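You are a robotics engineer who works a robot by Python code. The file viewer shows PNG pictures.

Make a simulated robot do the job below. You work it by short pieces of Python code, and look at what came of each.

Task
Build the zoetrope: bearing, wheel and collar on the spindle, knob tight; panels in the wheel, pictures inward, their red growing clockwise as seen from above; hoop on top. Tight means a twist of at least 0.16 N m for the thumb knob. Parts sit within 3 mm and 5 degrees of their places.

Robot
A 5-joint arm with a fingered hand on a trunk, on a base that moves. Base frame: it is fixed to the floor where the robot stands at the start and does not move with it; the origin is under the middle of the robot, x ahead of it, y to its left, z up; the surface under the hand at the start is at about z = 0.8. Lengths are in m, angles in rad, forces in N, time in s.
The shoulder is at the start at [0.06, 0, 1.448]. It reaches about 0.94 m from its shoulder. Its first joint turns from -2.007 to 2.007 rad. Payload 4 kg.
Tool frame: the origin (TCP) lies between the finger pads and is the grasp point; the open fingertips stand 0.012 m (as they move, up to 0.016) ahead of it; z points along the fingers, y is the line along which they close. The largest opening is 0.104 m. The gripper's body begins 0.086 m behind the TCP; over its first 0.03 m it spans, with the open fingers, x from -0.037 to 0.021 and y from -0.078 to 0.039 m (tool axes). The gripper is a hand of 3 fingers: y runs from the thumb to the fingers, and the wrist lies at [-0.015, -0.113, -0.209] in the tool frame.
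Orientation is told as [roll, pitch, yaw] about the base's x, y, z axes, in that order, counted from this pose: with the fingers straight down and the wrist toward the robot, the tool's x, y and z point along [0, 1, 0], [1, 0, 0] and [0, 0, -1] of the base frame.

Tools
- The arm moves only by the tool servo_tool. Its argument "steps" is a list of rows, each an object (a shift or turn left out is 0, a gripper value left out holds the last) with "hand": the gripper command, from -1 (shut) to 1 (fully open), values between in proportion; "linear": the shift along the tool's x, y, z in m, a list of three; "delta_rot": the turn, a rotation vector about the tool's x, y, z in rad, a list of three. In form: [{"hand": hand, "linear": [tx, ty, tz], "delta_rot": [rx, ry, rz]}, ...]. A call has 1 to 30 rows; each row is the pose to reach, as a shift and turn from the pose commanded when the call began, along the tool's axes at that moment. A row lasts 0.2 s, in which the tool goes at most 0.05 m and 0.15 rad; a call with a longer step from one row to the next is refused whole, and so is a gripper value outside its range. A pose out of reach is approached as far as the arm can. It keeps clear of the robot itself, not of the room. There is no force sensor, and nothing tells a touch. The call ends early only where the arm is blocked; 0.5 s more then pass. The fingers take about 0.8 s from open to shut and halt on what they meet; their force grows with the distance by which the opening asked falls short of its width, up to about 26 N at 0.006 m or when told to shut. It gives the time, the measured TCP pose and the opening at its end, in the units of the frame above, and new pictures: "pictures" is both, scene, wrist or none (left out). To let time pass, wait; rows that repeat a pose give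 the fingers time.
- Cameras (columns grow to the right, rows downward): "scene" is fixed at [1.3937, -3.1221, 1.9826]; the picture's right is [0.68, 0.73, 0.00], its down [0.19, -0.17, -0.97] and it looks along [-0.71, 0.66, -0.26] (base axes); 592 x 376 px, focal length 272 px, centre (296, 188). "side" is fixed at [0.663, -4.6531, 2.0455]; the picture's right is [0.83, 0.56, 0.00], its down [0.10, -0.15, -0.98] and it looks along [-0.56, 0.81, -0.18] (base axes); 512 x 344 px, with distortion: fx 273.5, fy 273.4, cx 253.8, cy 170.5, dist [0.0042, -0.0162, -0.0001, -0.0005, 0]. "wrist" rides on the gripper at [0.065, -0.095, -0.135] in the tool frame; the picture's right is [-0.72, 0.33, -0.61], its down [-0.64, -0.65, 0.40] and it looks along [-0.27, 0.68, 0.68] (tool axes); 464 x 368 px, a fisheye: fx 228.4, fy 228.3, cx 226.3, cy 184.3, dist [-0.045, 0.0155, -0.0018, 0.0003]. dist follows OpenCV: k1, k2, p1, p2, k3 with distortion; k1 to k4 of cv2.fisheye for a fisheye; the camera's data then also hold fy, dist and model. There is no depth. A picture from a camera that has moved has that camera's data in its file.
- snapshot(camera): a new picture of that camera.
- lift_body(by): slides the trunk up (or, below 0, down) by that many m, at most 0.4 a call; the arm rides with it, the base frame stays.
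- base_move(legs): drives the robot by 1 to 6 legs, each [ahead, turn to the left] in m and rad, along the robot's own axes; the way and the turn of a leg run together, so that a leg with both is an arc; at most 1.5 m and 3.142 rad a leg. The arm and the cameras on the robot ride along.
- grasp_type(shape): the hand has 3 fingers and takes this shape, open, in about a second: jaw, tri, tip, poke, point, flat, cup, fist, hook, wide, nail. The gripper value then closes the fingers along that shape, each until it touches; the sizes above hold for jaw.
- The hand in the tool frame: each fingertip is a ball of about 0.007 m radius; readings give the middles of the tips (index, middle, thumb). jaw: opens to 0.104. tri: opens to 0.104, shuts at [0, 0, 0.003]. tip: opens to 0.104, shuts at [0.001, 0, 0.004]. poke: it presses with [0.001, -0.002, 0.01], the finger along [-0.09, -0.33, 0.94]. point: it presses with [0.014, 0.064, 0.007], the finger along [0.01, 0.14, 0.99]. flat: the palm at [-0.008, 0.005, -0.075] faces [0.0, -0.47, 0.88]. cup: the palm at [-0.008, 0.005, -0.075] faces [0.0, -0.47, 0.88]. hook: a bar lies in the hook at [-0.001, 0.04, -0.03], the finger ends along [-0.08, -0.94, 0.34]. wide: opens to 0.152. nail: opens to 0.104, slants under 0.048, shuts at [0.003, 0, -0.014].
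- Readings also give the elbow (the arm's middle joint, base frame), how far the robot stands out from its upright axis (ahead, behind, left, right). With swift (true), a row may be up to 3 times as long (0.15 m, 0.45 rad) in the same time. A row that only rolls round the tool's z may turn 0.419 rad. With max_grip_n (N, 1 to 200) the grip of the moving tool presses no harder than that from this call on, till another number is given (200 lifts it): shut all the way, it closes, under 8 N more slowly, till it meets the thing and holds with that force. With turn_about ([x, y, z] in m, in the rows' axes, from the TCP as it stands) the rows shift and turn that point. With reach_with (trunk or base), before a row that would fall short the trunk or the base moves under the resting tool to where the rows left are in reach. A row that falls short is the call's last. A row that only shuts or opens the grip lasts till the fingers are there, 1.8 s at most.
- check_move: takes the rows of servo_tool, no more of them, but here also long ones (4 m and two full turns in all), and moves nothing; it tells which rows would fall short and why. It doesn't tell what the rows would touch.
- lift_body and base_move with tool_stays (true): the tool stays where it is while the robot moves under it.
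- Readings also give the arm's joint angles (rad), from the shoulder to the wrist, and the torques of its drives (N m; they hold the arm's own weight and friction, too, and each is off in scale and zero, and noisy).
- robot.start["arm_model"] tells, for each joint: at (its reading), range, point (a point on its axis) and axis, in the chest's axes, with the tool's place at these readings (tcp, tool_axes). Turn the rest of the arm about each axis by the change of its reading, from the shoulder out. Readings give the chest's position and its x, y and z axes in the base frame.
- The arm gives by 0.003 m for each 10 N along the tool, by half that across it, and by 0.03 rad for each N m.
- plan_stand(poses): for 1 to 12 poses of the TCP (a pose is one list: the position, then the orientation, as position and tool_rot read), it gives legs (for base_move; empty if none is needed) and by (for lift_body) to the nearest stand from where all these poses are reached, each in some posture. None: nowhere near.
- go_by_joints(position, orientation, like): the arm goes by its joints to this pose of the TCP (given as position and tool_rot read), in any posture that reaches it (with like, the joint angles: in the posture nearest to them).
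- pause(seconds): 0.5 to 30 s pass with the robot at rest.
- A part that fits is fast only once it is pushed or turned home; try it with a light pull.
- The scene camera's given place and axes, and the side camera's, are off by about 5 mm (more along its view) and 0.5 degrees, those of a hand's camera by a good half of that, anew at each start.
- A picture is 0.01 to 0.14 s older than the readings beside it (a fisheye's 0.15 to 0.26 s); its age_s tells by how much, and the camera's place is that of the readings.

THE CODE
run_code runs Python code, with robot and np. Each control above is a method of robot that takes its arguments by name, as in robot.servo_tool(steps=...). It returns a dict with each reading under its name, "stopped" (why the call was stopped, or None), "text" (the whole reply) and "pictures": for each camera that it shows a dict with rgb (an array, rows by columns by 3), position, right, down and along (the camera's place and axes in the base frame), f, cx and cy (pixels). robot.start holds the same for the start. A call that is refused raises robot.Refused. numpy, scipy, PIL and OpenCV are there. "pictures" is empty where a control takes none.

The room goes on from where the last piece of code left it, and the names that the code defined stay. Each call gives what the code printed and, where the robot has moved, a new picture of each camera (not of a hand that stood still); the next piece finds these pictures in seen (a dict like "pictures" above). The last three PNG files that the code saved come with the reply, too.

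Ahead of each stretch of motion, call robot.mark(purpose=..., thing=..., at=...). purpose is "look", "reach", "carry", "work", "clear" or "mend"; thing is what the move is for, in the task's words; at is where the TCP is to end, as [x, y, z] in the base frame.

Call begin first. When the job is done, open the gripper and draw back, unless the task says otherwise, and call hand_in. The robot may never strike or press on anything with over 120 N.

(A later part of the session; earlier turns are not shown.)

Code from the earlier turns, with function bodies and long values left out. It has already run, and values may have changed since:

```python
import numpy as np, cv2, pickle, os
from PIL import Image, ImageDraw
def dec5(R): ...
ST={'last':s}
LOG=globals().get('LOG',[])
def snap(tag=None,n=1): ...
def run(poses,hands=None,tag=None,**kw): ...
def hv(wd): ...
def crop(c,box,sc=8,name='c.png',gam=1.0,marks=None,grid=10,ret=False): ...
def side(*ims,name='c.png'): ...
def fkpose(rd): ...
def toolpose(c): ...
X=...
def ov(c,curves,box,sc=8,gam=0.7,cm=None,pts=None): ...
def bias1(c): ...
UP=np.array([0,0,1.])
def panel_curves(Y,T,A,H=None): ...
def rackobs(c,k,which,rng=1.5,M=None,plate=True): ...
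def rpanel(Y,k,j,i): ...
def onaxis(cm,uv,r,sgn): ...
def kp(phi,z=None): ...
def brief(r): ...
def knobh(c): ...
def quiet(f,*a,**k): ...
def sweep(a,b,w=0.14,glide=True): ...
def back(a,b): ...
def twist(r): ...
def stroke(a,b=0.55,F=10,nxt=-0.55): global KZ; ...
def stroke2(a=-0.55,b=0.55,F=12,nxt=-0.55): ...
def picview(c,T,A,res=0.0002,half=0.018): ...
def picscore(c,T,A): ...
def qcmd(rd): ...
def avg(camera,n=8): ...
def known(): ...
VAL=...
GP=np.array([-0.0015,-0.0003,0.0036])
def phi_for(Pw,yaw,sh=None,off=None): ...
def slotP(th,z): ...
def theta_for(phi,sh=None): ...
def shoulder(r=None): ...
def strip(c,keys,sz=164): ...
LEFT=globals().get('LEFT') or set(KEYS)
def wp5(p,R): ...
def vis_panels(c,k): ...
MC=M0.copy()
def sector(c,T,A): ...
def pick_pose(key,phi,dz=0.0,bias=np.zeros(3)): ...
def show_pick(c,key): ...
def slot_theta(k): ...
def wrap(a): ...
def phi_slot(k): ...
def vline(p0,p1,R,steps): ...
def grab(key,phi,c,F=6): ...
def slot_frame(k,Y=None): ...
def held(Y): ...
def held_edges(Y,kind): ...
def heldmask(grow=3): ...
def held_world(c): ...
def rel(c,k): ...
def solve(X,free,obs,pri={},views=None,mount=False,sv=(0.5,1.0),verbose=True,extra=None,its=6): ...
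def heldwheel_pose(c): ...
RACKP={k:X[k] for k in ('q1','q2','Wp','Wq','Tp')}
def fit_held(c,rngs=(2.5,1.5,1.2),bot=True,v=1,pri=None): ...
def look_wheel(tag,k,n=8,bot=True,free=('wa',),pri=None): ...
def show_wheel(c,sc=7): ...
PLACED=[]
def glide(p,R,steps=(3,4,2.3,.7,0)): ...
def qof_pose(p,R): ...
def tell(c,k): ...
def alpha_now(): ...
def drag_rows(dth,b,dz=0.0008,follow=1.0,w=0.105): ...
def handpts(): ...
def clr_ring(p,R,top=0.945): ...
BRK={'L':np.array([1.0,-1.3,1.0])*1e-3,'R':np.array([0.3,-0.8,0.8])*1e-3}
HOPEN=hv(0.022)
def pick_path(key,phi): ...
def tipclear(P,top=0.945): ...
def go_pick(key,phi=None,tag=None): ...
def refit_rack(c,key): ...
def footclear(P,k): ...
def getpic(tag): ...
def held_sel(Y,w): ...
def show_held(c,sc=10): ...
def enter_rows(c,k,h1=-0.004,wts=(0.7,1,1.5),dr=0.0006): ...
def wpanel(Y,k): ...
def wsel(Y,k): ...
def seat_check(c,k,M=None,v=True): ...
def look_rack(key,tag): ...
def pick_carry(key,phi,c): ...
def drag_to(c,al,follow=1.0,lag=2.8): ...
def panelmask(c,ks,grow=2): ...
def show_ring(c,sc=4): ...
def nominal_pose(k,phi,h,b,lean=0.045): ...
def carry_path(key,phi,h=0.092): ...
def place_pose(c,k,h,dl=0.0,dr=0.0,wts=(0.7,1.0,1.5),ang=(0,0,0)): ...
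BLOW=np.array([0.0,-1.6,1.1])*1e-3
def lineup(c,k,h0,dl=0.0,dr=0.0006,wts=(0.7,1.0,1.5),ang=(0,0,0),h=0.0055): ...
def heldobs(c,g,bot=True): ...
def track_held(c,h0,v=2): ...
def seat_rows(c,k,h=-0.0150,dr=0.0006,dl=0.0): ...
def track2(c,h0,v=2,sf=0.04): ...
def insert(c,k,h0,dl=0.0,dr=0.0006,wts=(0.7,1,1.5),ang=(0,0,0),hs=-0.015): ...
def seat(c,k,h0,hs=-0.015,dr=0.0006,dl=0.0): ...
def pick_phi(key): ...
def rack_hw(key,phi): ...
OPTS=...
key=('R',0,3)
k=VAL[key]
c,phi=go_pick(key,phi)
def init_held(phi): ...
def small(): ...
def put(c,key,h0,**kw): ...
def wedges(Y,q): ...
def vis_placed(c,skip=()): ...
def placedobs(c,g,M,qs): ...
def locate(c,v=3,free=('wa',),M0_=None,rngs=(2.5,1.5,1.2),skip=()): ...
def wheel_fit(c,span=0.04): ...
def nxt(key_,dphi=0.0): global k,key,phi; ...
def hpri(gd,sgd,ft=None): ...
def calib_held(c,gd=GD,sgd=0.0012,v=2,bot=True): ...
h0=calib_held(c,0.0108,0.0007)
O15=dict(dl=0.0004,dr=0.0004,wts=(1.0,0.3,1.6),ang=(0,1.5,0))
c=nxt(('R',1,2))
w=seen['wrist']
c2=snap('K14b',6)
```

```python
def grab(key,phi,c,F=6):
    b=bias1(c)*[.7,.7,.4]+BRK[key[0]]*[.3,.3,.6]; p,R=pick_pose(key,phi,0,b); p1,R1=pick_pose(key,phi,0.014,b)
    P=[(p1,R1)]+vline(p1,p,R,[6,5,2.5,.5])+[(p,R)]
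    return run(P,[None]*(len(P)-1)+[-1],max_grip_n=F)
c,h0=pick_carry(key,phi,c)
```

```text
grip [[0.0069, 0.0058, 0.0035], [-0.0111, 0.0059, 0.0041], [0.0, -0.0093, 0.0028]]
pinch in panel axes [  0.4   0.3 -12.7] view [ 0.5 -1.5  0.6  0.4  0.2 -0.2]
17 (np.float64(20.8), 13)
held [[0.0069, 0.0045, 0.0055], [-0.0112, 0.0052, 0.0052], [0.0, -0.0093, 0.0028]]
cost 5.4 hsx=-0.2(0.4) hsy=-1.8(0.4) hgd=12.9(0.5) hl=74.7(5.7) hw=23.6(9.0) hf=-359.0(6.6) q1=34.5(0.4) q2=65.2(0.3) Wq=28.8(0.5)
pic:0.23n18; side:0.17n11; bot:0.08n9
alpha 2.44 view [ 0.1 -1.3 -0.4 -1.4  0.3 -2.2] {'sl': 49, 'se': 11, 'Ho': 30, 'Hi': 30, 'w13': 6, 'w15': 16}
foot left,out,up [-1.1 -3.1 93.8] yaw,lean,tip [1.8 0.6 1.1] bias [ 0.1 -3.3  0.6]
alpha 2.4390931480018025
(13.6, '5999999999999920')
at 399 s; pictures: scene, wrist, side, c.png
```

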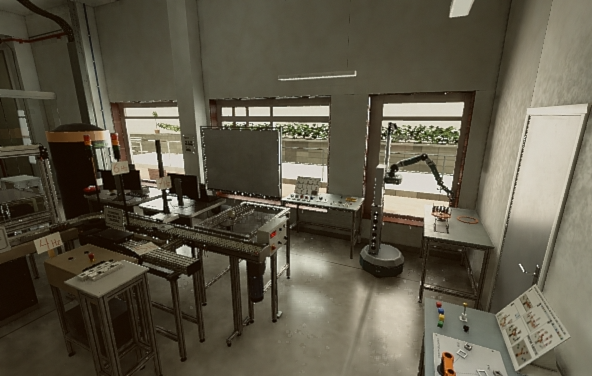

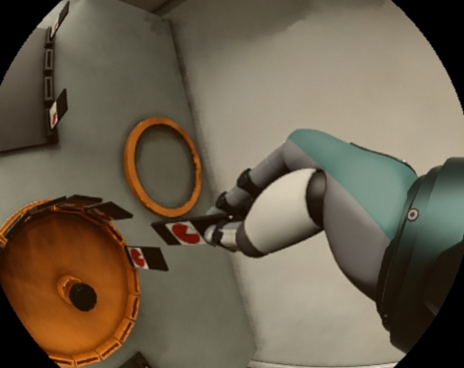

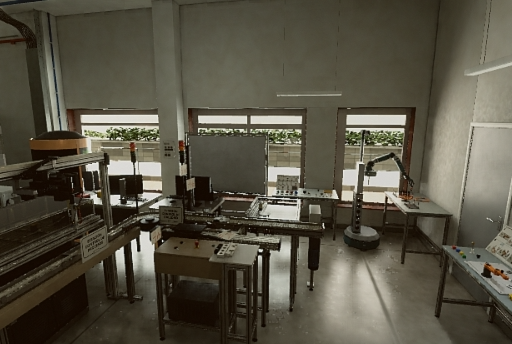

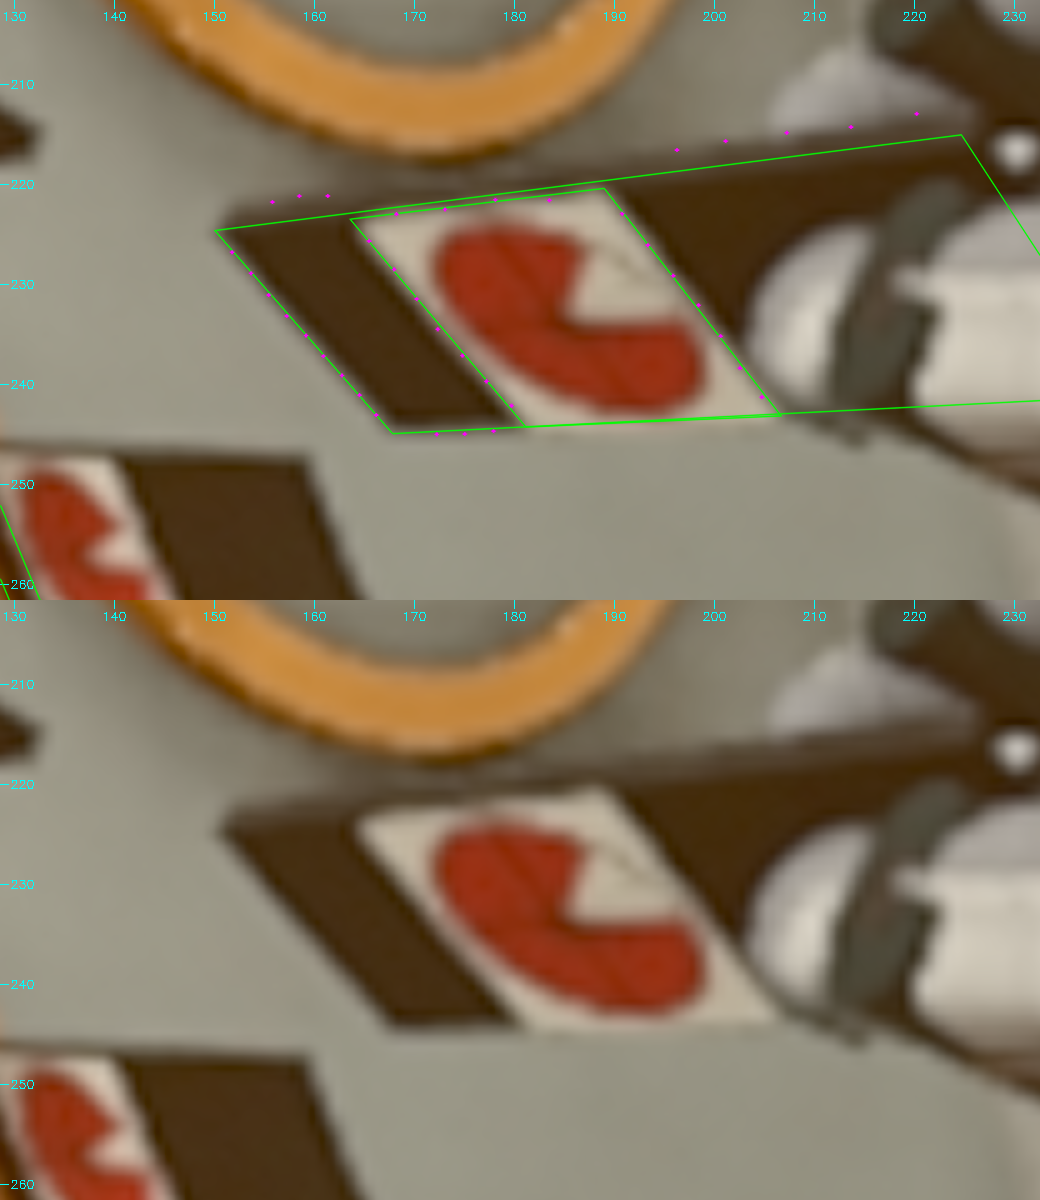

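```python
c,ok=put(c,key,h0)
```

```text
shift [  3.1   0.2 -88.1] [ 0.3 -0.1 -0. ]
cost 5.2 hsx=-0.2(0.2) hsy=-1.8(0.2) hgd=13.0(0.2) hl=77.7(4.9) hw=28.6(7.1) hf=-358.8(5.7)
pic:0.23n18; side:0.22n9
alpha 2.41 view [ 0.4 -0.5  1.6  0.2 -0.8 -0.8] {'sl': 30, 'se': 6, 'Ho': 20, 'Hi': 26, 'w13': 8, 'w15': 15}
foot left,out,up [-1.5  1.7  6.8] yaw,lean,tip [ 0.2  0.1 -0. ] bias [ 0.9 -1.5  1.8]
foot left,out,up [-1.1  1.  -5.2] yaw,lean,tip [-0.4 -0.3  0.3] bias [-0.1 -0.9  1.7]
slip -0.1 [-0.1, -20.13, -0.39, -5.69, -0.01, -0.9, -0.01]
seat shift [  0.1   0.4 -10.8] [-0.4  0.   0. ]
foot left,out,up [ -2.2   1.8 -16. ] yaw,lean,tip [-1.6 -0.1  1. ] bias [ 0.6 -0.7  1.3]
slip 0.2 [0.14, -20.15, -0.75, -4.73, 0.03, -0.77, -0.01] alpha 2.8
panel 14 n 8 height 0.7 mm lean 1.2 tip 0.2 deg
at 404 s; pictures: scene, wrist, side, c.png
```

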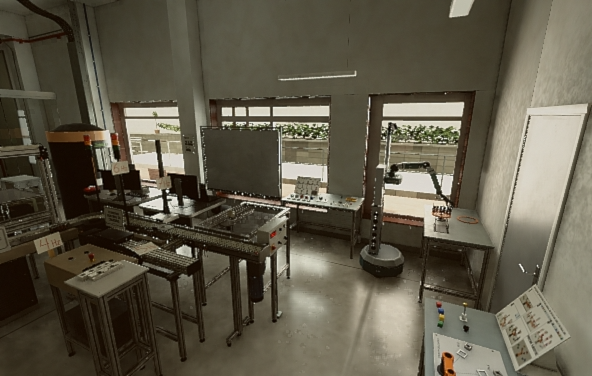

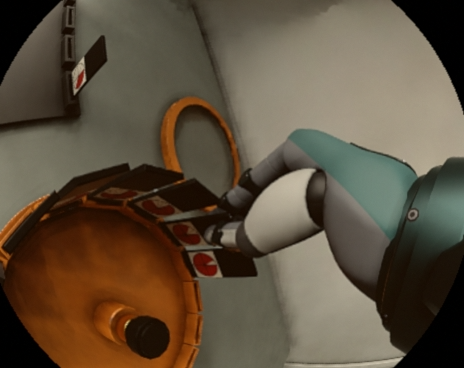

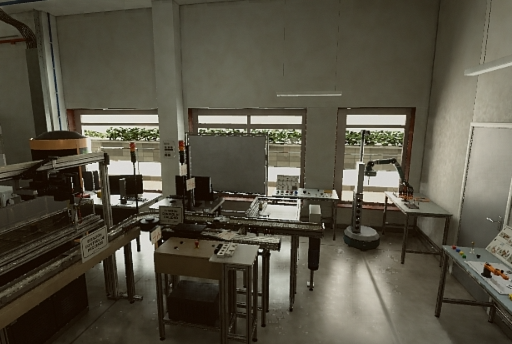

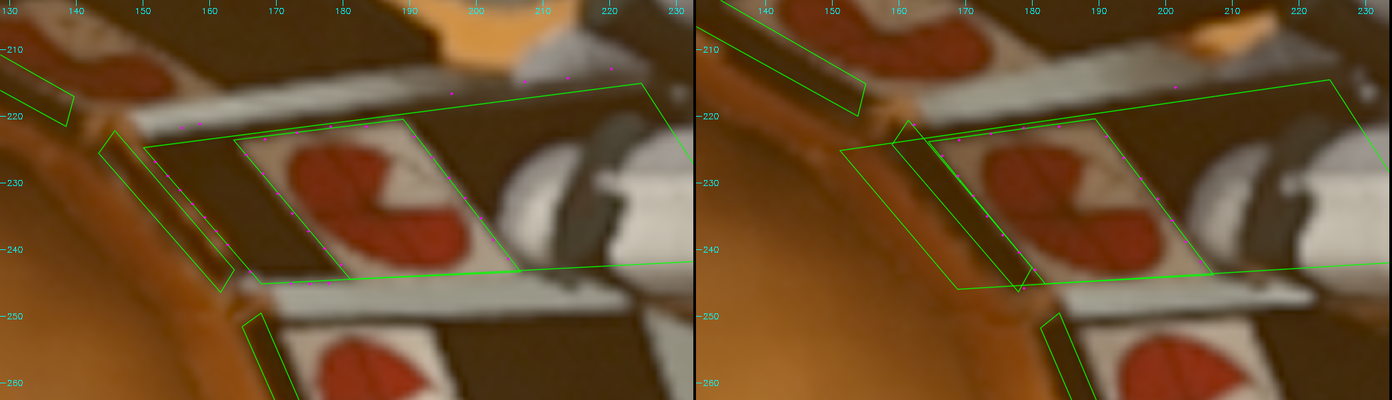

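```python
PLACED.append(14)
for fo in (0.4,0.45,0.5):
    P=drag_rows(np.radians(35),bias1(c),follow=fo); print(fo,np.round(dec5(P[-1][1]),2),round(min(clr_ring(*q) for q in P)*1e3))
c=drag_to(c,35.0,follow=0.45,lag=3.3); print(ST['last']['fingertips'],ST['last']['joint torques'])
```

```text
0.4 [ 0.57  0.2  -0.73] 14
0.45 [ 0.57  0.22 -0.78] 12
0.5 [ 0.57  0.24 -0.82] 11
rows 12 [ 0.57  0.22 -0.78] clear 12
alpha 35.7 (58, np.float64(-0.011389554153304893)) [ 0.   1.8 -2.   5.2 -1.3 -2.8]
[[0.0058, 0.0035, 0.0041], [-0.0109, 0.0064, 0.0047], [-0.0011, -0.0116, 0.0038]] [-0.98, -16.77, -0.54, -3.13, 0.04, -0.42, 0.07]
at 406 s; pictures: scene, wrist, side, c.png
```

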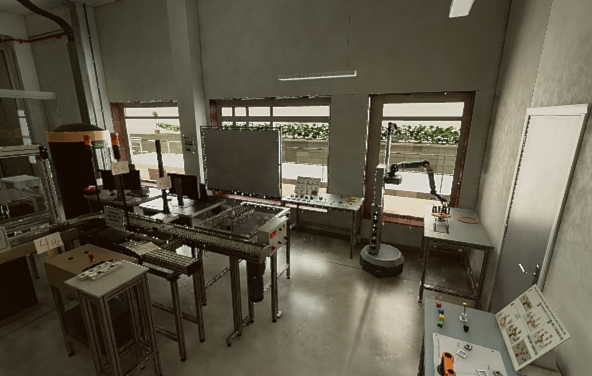

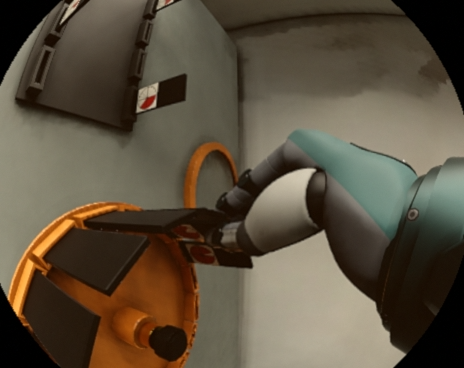

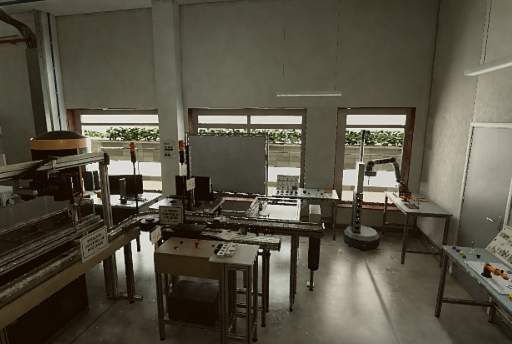

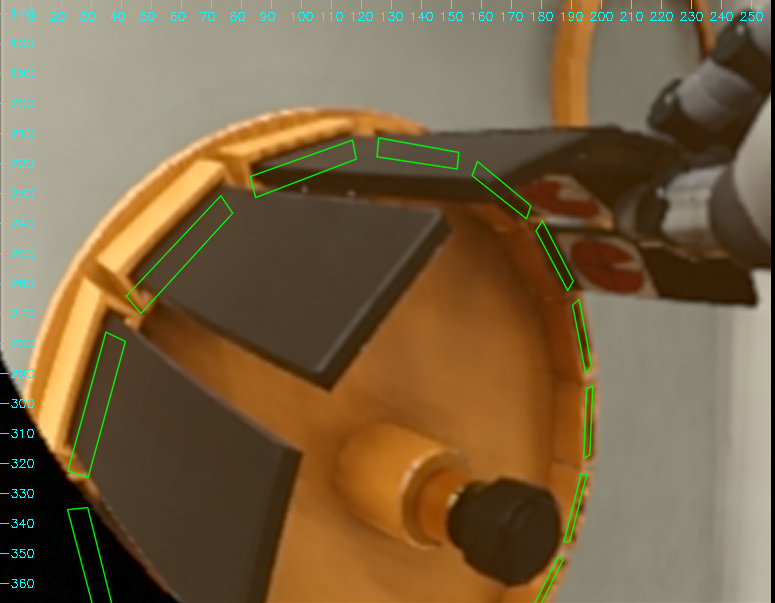

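```python
side(ov(c,sum([panel_curves(X,*wpanel(X,q))[:1] for q in (12,13,14,15)],[]),(140,180,280,280),6,gam=.5),crop(c,(140,180,280,280),6,gam=.45,ret=True))
pa,Ra=toolpose(c); print(np.round(bias1(c)*1e3,1), np.round(c['mp'][0]-c['read']['cmd'][0],4))
for q in (11,12,13,14,15):
    T,A=wpanel(X|{'w%d%s'%(q,s):0 for s in 'zltary'},q); print(q,[np.round((T+A[:,0]*s*0.015-pa)@Ra*1e3,0).tolist() for s in (1,-1)])
```

```text
[ 1.   1.  -0.4] [ 0.001  -0.0007  0.0017]
11 [[47.0, -98.0, -52.0], [44.0, -68.0, -48.0]]
12 [[42.0, -60.0, -46.0], [29.0, -34.0, -37.0]]
13 [[24.0, -28.0, -34.0], [4.0, -10.0, -20.0]]
14 [[-2.0, -7.0, -16.0], [-26.0, 0.0, 0.0]]
15 [[-33.0, 1.0, 5.0], [-59.0, -4.0, 20.0]]
at 406 s; pictures: c.png
```

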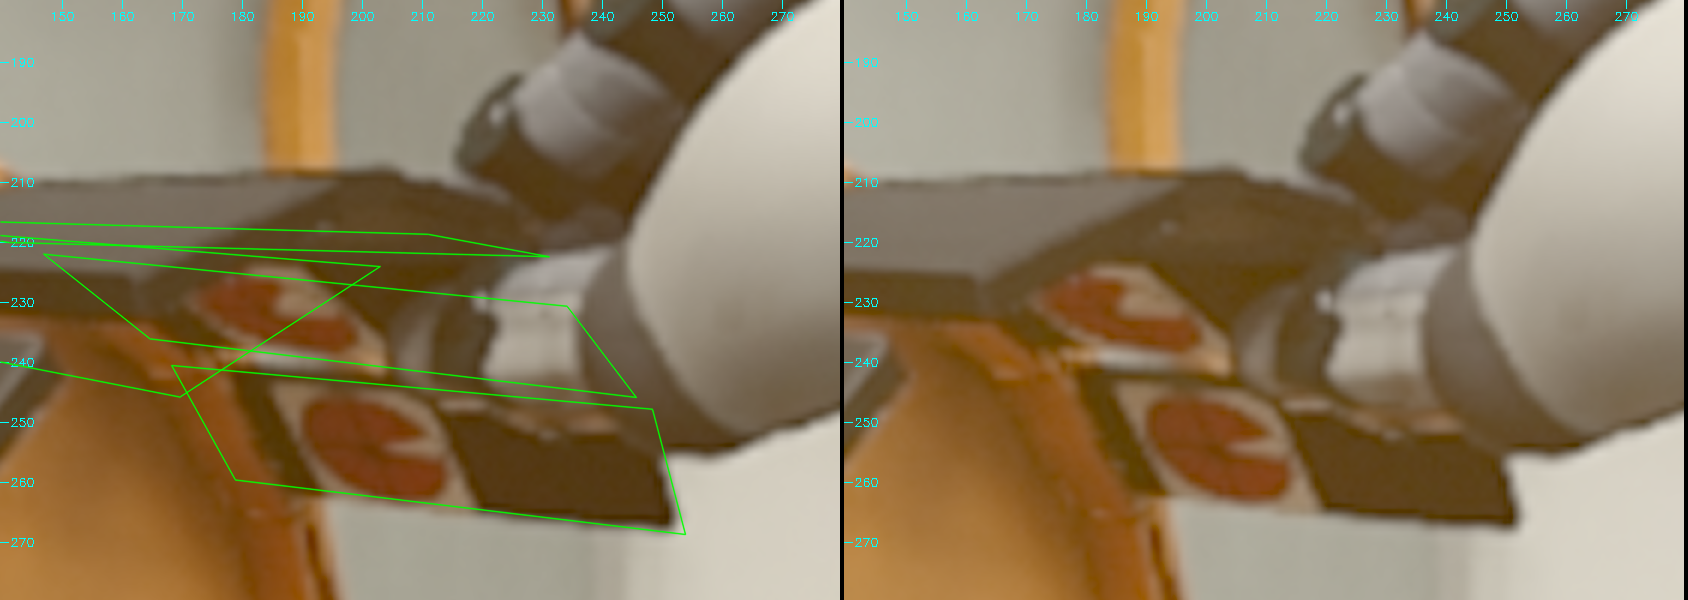

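```python
def go_pick(key,phi=None,tag=None,narrow=False):
    k=VAL[key]; phi=phi_slot(k) if phi is None else phi
    p0,R0_=ST['p'].copy(),ST['R'].copy()
    robot.mark(purpose='clear',thing='panel',at=[float(v) for v in p0+UP*0.04])
    if narrow: run([(p0+UP*0.0015,R0_),(p0+UP*0.003,R0_)],[hv(0.013)]*2)
    else: run([(p0,R0_)],[HOPEN],max_grip_n=6)
    P=pick_path(key,phi); cl=tipclear(P); assert cl>0.004,cl
    robot.mark(purpose='reach',thing='panel',at=[float(v) for v in pick_pose(key,phi)[0]])
    r=run(P,[None,None]+[HOPEN]*(len(P)-2),max_grip_n=6); assert not r['stopped'],r['text']
    c=look_rack(key,tag or 'K%d'%k); return c,phi
def nxt(key_,dphi=0.0,narrow=False):
    global key,k,phi
    key=key_; k=VAL[key]; phi=pick_phi(key)+dphi; hw=rack_hw(key,phi); print('phi %.3f hw in rack %.3f'%(phi,hw)); assert -0.045<hw<0.075
    assert tipclear(pick_path(key,phi))>0.004
    return go_pick(key,phi,narrow=narrow)[0]
c=nxt(('L',0,1),narrow=True); print(LOG[-2]['fingertips'],LOG[-2]['joint torques'])
```

```text
phi 0.339 hw in rack 0.039
cost 3.0 
Lpic:0.13n15; Lsil:0.23n22; Lpl:0.18n14
K2 [-0.5  0.1  0.2  0.4  0.2 -0.1]
cost 0.3 L01l=-2.1(11.9) L01s=0.0(0.7)
Lpic:0.16n3
view [-0.5  0.1  0.2  0.4  0.2 -0.1] bias [ 0.1 -1.9  0.6] sector (0.0, '0000000000000000') expected 2
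[[0.006, 0.0127, 0.004], [-0.0105, 0.0152, 0.005], [-0.001, -0.0182, 0.0025]] [0.11, -19.72, -0.55, -4.3, 0.01, -0.92, 0.0]
at 410 s; pictures: scene, wrist, side, c.png
```

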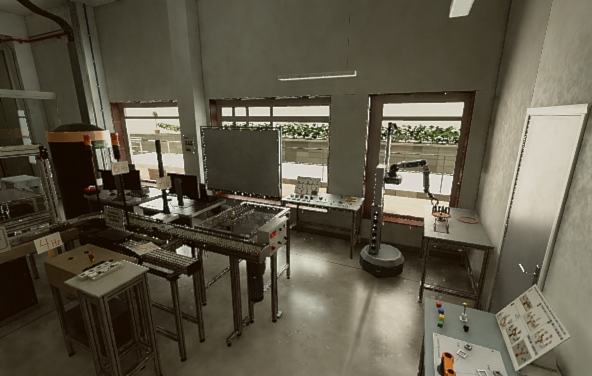

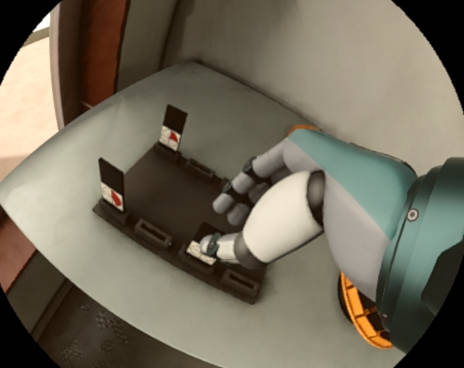

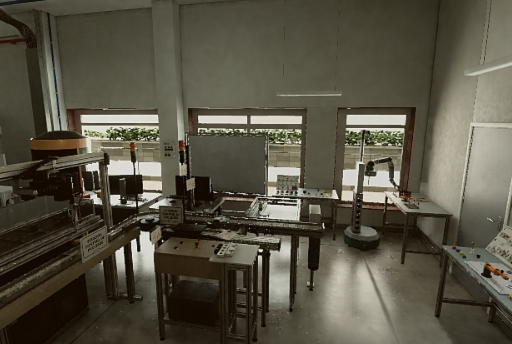

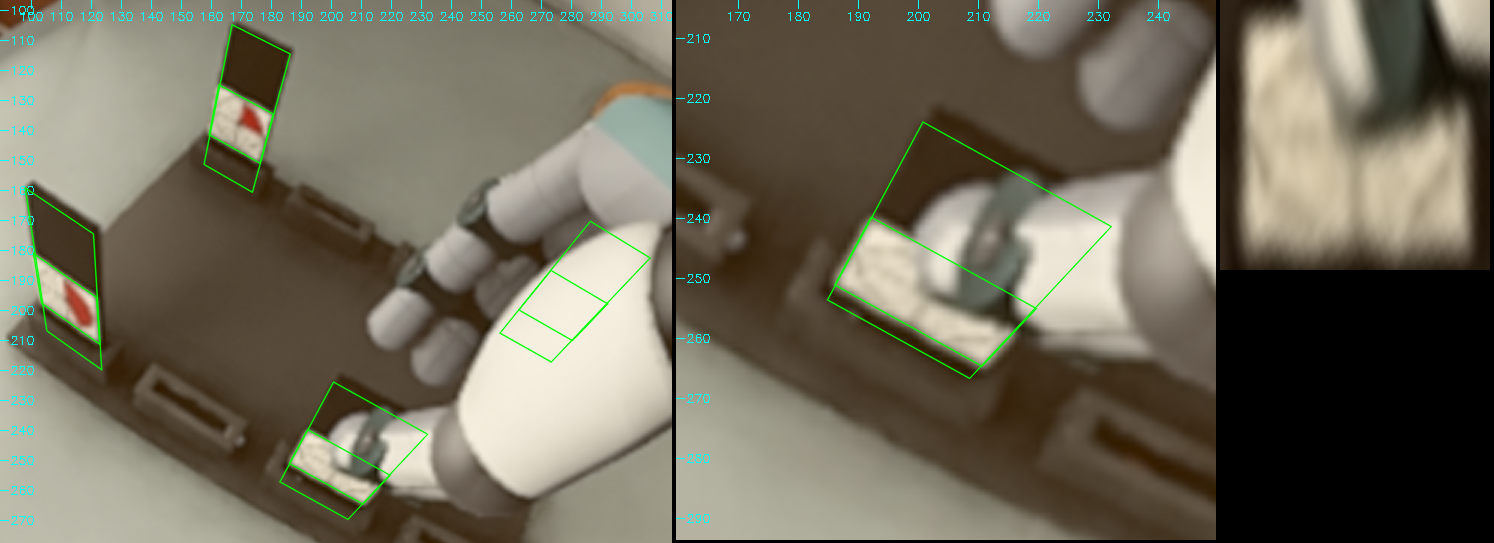

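```python
def locate_ms(c,span=0.06):
    w0=X['wa']; best=None
    for dw in np.arange(-span,span+1e-6,0.03):
        X['wa']=w0+dw; c.pop('d',None); ob=locate(c,v=0)
        n=sum(len(o[3]) for o in ob); sc=(n-50*abs(X['wa']-w0),)
        if best is None or sc>best[0]: best=(sc,X['wa'],c['d'].copy())
    X['wa']=best[1]; c['d']=best[2]; locate(c,rngs=(1.5,1.2))
def pick_carry(key,phi,c):
    k=VAL[key]; r=grab(key,phi,c); assert not r['stopped'],r['text']; print('grip',r['fingertips'])
    g=snap('G%d'%k,6); hp={k_:X[k_] for k_ in RACKP}; X.update(RACKP); g['sv']=(1.2,1.5)
    which=[(j,i) for (r_,j,i) in LEFT if r_==key[0] and (j,i)!=key[1:]]
    for gg in (3,2,1.5):
        ob=rackobs(g,key[0],which,gg,M=MC) if which else []
        if ob: solve(X,[],ob,views=[g],verbose=0)
    pa,Ra=toolpose(g); T_,A_=rpanel(X,*key); q=(pa+Ra@GP-T_)@A_; X.update(hp); print('pinch in panel axes',np.round(q*1e3,1),'view',np.round(g.get('d',0),1))
    init_held(phi); X['hgd']=-q[2]
    P=carry_path(key,phi); fc=footclear(P,k); print(len(P),fc); assert fc[0]>5
    robot.mark(purpose='carry',thing='panel',at=[float(v) for v in P[-1][0]-UP*0.107])
    r=run(P); assert not r['stopped'],r['text']; print('held',r['fingertips']); LEFT.discard(key)
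    c=snap('H%d'%k,6); h0=calib_held(c,-q[2],0.0007); locate_ms(c); tell(c,k); show_held(c,7); a=np.array(Image.open('c.png')); show_ring(c,3); side(a[:a.shape[0]//2],np.array(Image.open('c.png')))
    p,R=toolpose(c); T,A=held(X); print(sector(c,p+R@T,R@A))
    return c,h0
c,h0=pick_carry(key,phi,c)
```

```text
grip [[0.0056, 0.0077, 0.0037], [-0.0106, 0.0074, 0.0038], [-0.0004, -0.0074, 0.0033]]
pinch in panel axes [  1.    0.1 -11.9] view [ 0.6 -0.5 -0.5  0.3 -0.4  0.3]
18 (np.float64(20.4), 10)
held [[0.0056, 0.0077, 0.0037], [-0.0106, 0.0074, 0.0038], [-0.0004, -0.0074, 0.0033]]
cost 2.1 hsx=-1.3(0.1) hsy=0.6(0.4) hgd=12.0(0.6) hl=22.1(6.3) hw=91.9(8.9) hf=320.0(3.4) q1=34.4(0.5) q2=65.7(0.3) Wq=29.7(0.3)
pic:0.10n13; side:0.09n11; bot:0.04n9
alpha 35.11 view [-2.2  0.4  0.3  0.1  0.6 -2. ] {'sl': 50, 'se': 13, 'Ho': 30, 'Hi': 30, 'w13': 6, 'w14': 9, 'w15': 6}
foot left,out,up [ 1.1 -0.7 94.4] yaw,lean,tip [-1.4  0.  -1. ] bias [-1.2 -1.7  2.2]
(2.1, '9910000000000000')
at 417 s; pictures: scene, wrist, side, c.png
```

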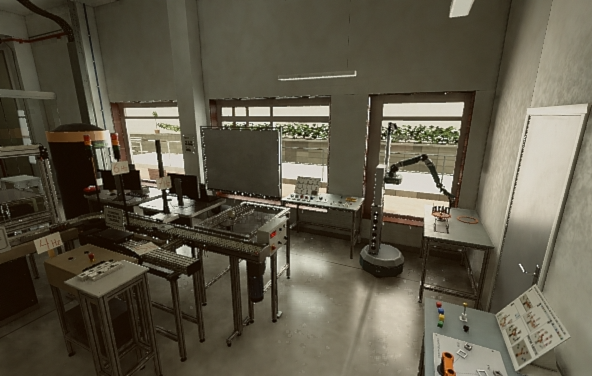

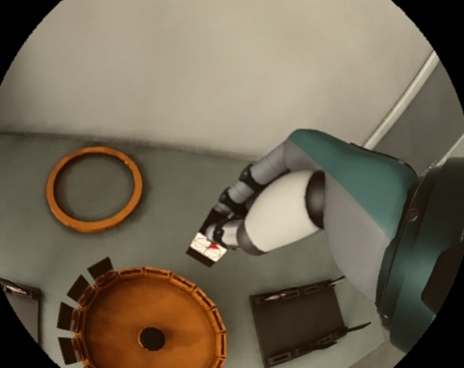

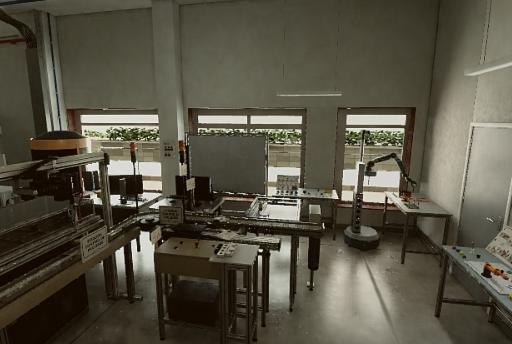

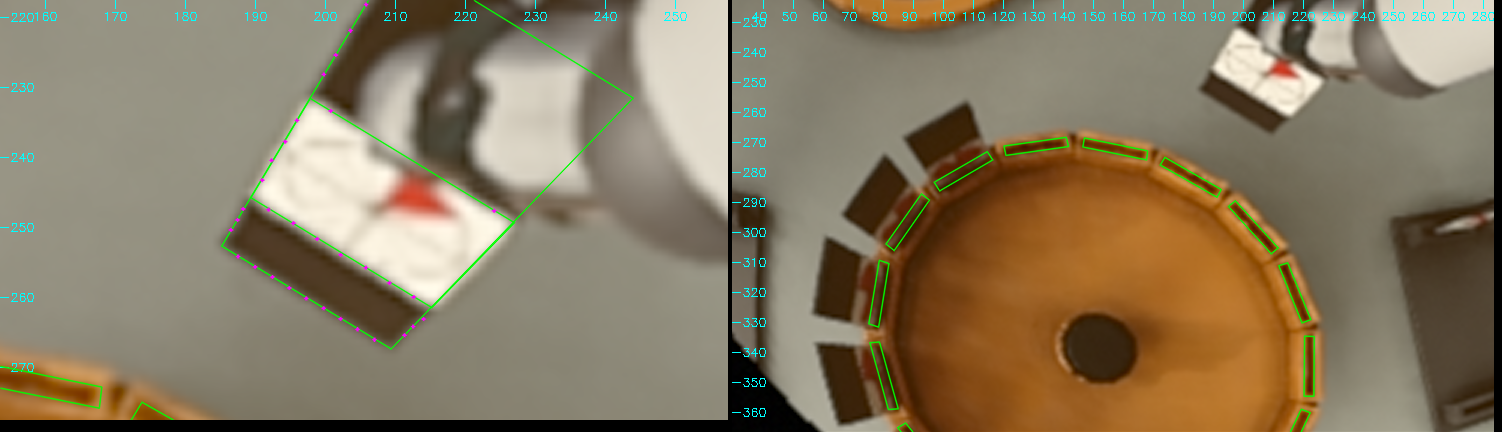

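```python
c,ok=put(c,key,h0)
```

```text
shift [  0.1   0.1 -87.7] [-0.  -0.1  0.3]
cost 1.7 hsx=-1.5(0.1) hsy=0.5(0.2) hgd=12.0(0.3) hl=24.2(5.6) hw=87.8(7.7) hf=317.4(3.2)
pic:0.09n13; side:0.13n11
alpha 35.76 view [-0.6 -1.  -0.6  1.  -1.  -0.5] {'sl': 44, 'se': 11, 'Ho': 30, 'Hi': 30, 'w14': 6, 'w15': 6}
foot left,out,up [-0.5  1.1  4.9] yaw,lean,tip [-0.7 -0.2 -0.4] bias [-0.1 -1.4  0.4]
foot left,out,up [-0.3  1.1 -4.1] yaw,lean,tip [ 0.3 -1.2 -0.2] bias [-1.3 -2.5  1.2]
slip -0.1 [-0.37, -20.07, -0.43, -5.32, 0.0, -0.93, 0.06]
seat shift [  1.2   0.3 -11.8] [ 0.3 -0.   0. ]
foot left,out,up [ -1.2   1.1 -15. ] yaw,lean,tip [-0.3  0.8  1.2] bias [ 0.4 -1.2  1.6]
slip 0.5 [-0.37, -19.13, -0.43, -4.49, 0.05, -0.56, -0.02] alpha 35.9
panel 2 n 10 height 1.2 mm lean -0.2 tip 0.1 deg
at 421 s; pictures: scene, wrist, side, c.png
```

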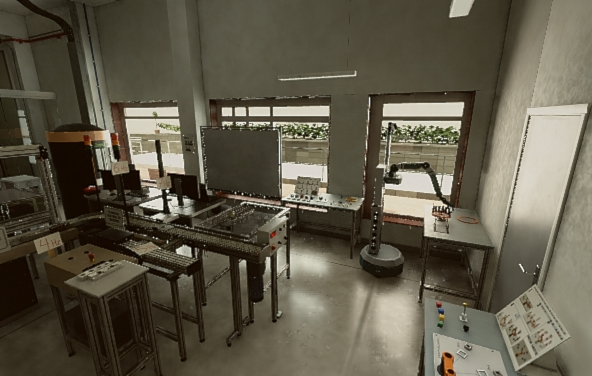

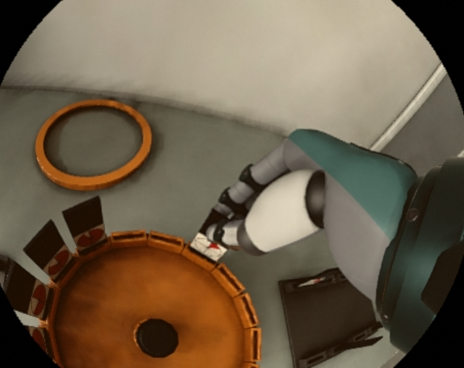

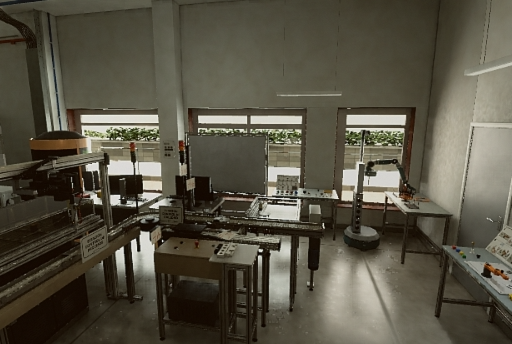

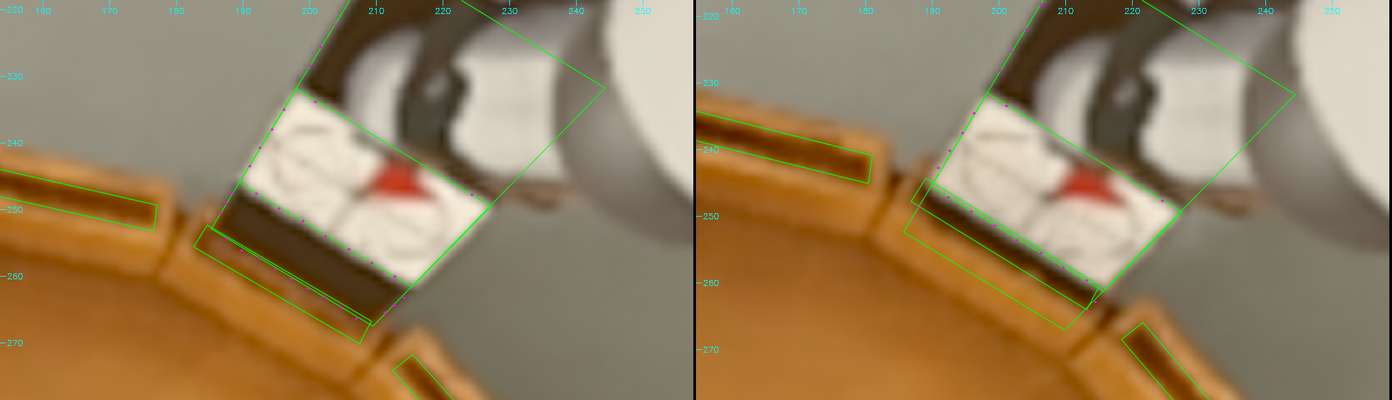

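```python
PLACED.append(2); print('D12 torques',getpic('D12')['read']['joint torques'])
c=drag_to(c,63.5,lag=3.0); Image.open('c.png').save('b.png')
c=nxt(('R',0,0))
```

```text
D12 torques [-0.97, -19.77, -0.63, -4.46, 0.0, -0.73, 0.05]
rows 11 [ 0.39 -0.01 -0.09] clear 25
alpha 63.9 (113, np.float64(-0.006734858257098075)) [ 0.7 -0.  -1.3  1.6 -1.6 -1.2]
phi -0.604 hw in rack 0.014
cost 7.5 
Rpic:0.31n24; Rsil:0.25n22; Rpl:0.25n21
K16 [-1.1 -1.3  1.3  0.   0.5 -0.3]
cost 2.7 R00l=1.5(3.2) R00s=-0.0(0.3)
Rpic:0.25n6; Rsil:0.21n8
view [-1.1 -1.3  1.3  0.   0.5 -0.3] bias [-1.4 -2.3  0.6] sector (15.7, '9999999999999999') expected 16
at 428 s; pictures: scene, wrist, side, b.png, c.png
```

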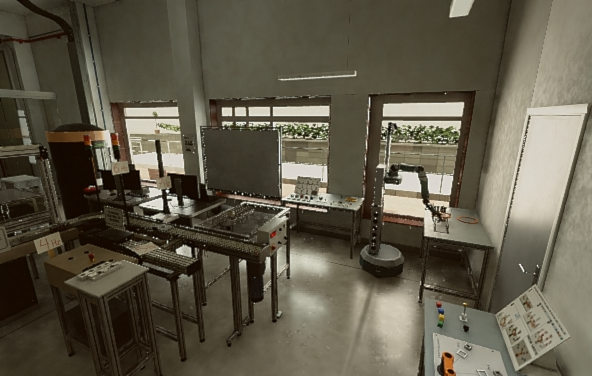

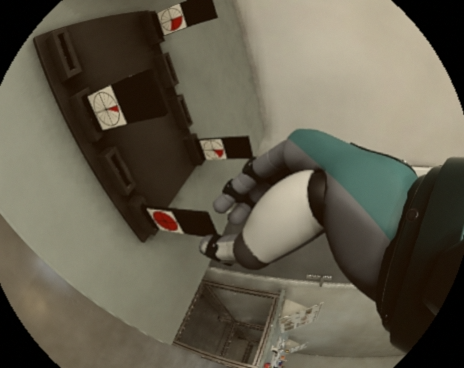

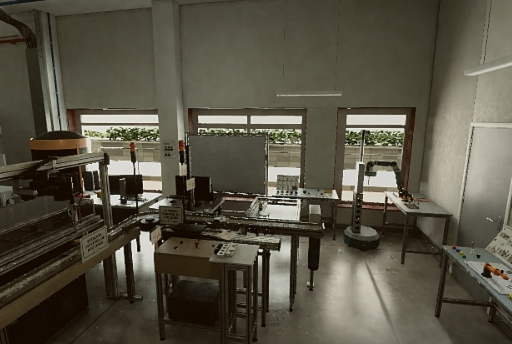

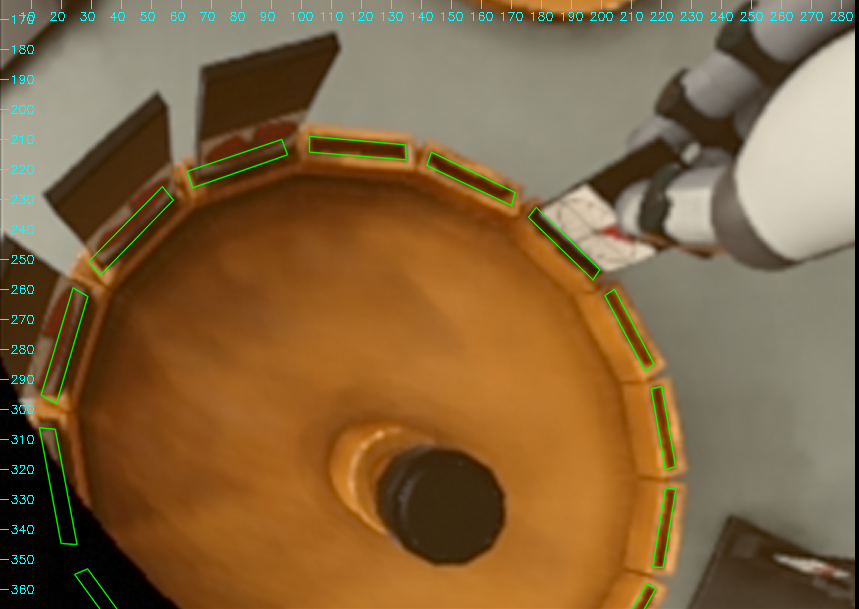

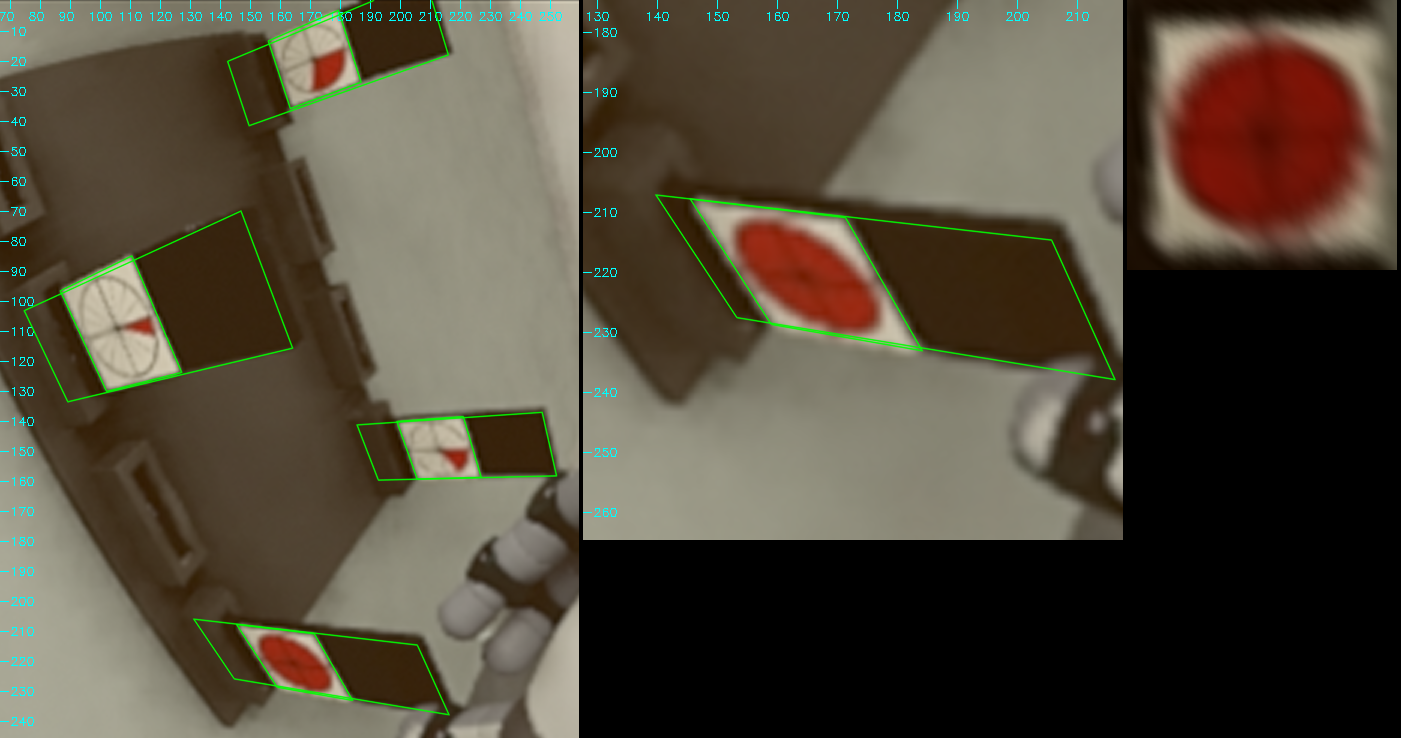

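```python
for key_ in [('R',0,2),('R',1,0),('R',1,3)]: print(key_,VAL[key_],sector(c,*rpanel(X,*key_)))
c,h0=pick_carry(key,phi,c)
```

```text
('R', 0, 2) 1 (0.9, '8000000000000000')
('R', 1, 0) 3 (2.2, '6950000000000000')
('R', 1, 3) 5 (4.3, '8999400000000000')
grip [[0.0061, 0.0057, 0.0041], [-0.0113, 0.0058, 0.0033], [0.0007, -0.0096, 0.0025]]
pinch in panel axes [  0.2   0.1 -11.3] view [-1.1 -1.7  0.2  0.2 -0.2 -0.4]
21 (np.float64(21.5), 19)
held [[0.0058, 0.0044, 0.0044], [-0.0113, 0.0058, 0.0033], [0.0012, -0.0107, 0.0031]]
cost 6.1 hsx=0.4(0.5) hsy=-2.2(0.4) hgd=11.6(0.5) hl=88.8(5.5) hw=-33.7(9.3) hf=-575.7(7.8) q1=34.4(0.4) q2=64.9(0.3) Wq=28.0(0.5)
pic:0.19n18; side:0.11n10; bot:0.14n9
alpha 64.51 view [-0.8 -0.1  1.5  1.1 -0.7 -0.1] {'sl': 47, 'se': 10, 'Ho': 23, 'Hi': 22, 'w2': 16}
foot left,out,up [-1.6 -4.7 92.5] yaw,lean,tip [0.7 2.4 1.9] bias [-0.6 -1.7  0.5]
(15.8, '9999999999999999')
at 435 s; pictures: scene, wrist, side, c.png
```

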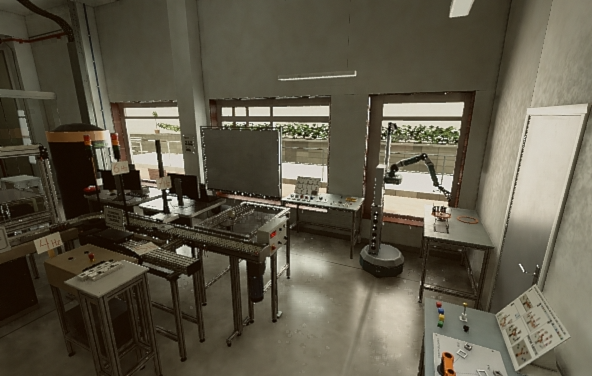

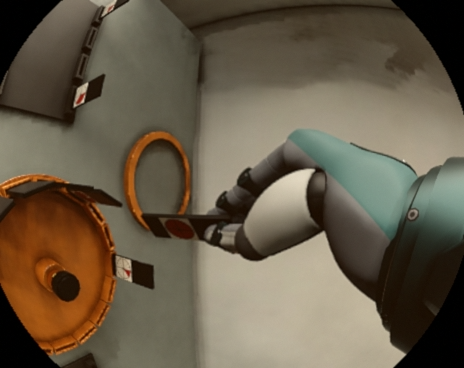

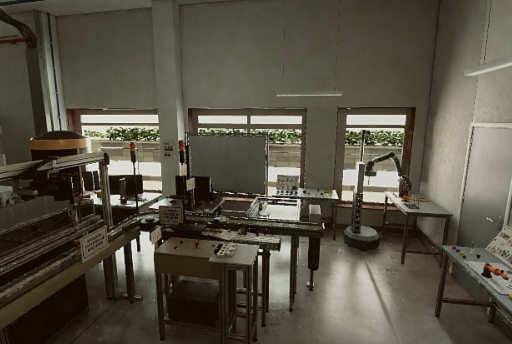

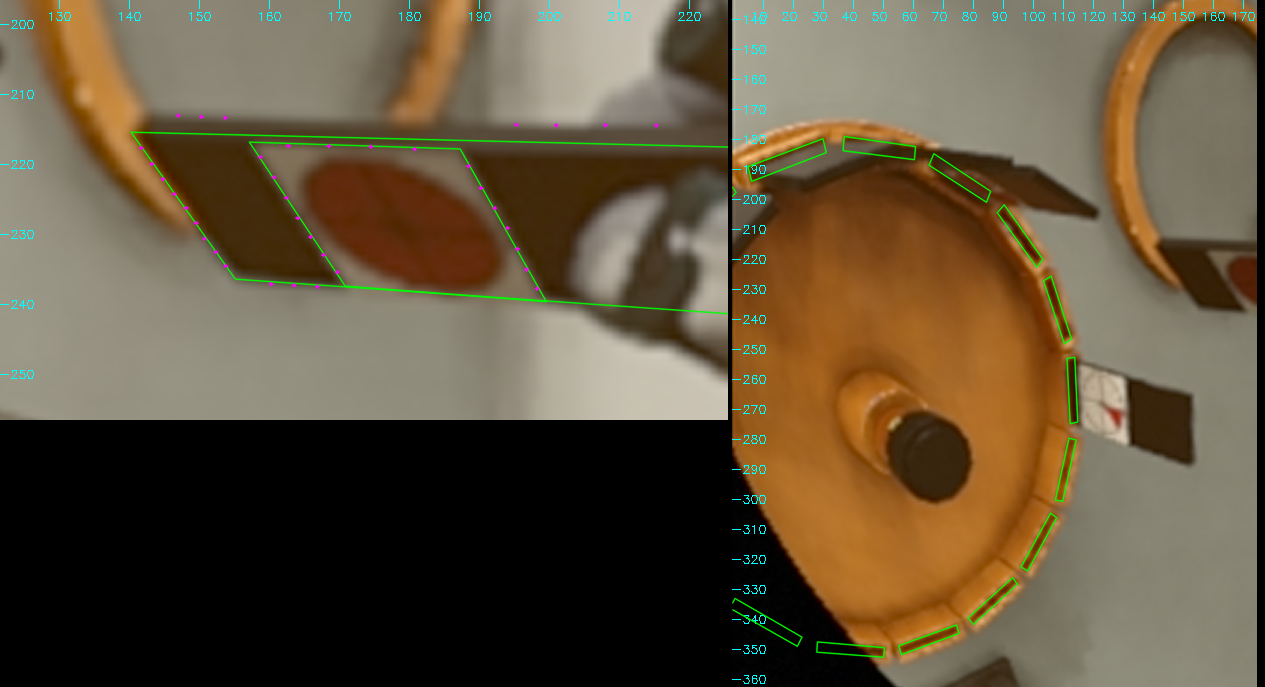

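```python
def corners_tool(p,R,q):
    T,A=wpanel(X|{'w%d%s'%(q,s):0 for s in 'zltary'},q); return [np.round((T+A[:,0]*s*0.015-p)@R*1e3,0).tolist() for s in (1,-1)]
for ang in ((0,0,1.2),(0,1.5,1.2)):
    p,R,e=place_pose(c,k,-0.016,**dict(OPTS['R'],ang=ang)); print(np.round(e,1),np.round(dec5(R),2),round(clr_ring(p+BLOW,R)*1e3),corners_tool(p+BLOW,R,15),corners_tool(p+BLOW,R,14))
d14=getpic('D14'); print(round(clr_ring(*toolpose(d14))*1e3))
```

```text
[-0.2  0.1  1.8] [ 0.54  0.28 -0.79] 11 [[32.0, -15.0, -37.0], [10.0, -4.0, -21.0]] [[55.0, -40.0, -56.0], [38.0, -20.0, -42.0]]
[0.  1.5 1.2] [ 0.54  0.25 -0.8 ] 13 [[34.0, -17.0, -37.0], [11.0, -6.0, -21.0]] [[57.0, -42.0, -55.0], [39.0, -21.0, -42.0]]
12
at 435 s; pictures: none, as the robot has not moved
```

```python
c,ok=put(c,key,h0,ang=(0,1.0,1.2),dl=-0.0015)
```

```text
shift [  1.5   3.3 -86.8] [-0.1  1.   1.4]
cost 2.7 hsx=0.5(0.3) hsy=-2.2(0.2) hgd=11.6(0.2) hl=86.3(5.0) hw=-32.6(6.9) hf=-569.7(6.9)
pic:0.19n16; side:0.12n5
alpha 64.56 view [-0.6  0.  -0.4  1.  -0.7 -1.2] {'sl': 29, 'se': 7, 'Ho': 16, 'Hi': 15, 'w15': 3, 'w2': 16}
foot left,out,up [-2.2  2.8  6.4] yaw,lean,tip [-0.1  0.8  1.8] bias [ 0.5 -0.3  1.4]
foot left,out,up [-1.5  1.  -5. ] yaw,lean,tip [-0.5  0.7  2.1] bias [-0.1 -0.5  1.7]
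slip -0.3 [-0.15, -19.34, -0.44, -5.09, 0.02, -1.01, -0.02]
seat shift [  1.2  -1.6 -11. ] [-0.5  0.   0. ]
foot left,out,up [ -4.1   2.8 -16.8] yaw,lean,tip [-0.5 -0.   0.5] bias [2.3 0.4 0.5]
slip 0.0 [0.23, -18.7, -0.54, -3.82, 0.01, -0.64, 0.01] alpha 64.9
panel 16 n 6 height 0.6 mm lean 1.5 tip -0.1 deg
at 440 s; pictures: scene, wrist, side, c.png
```

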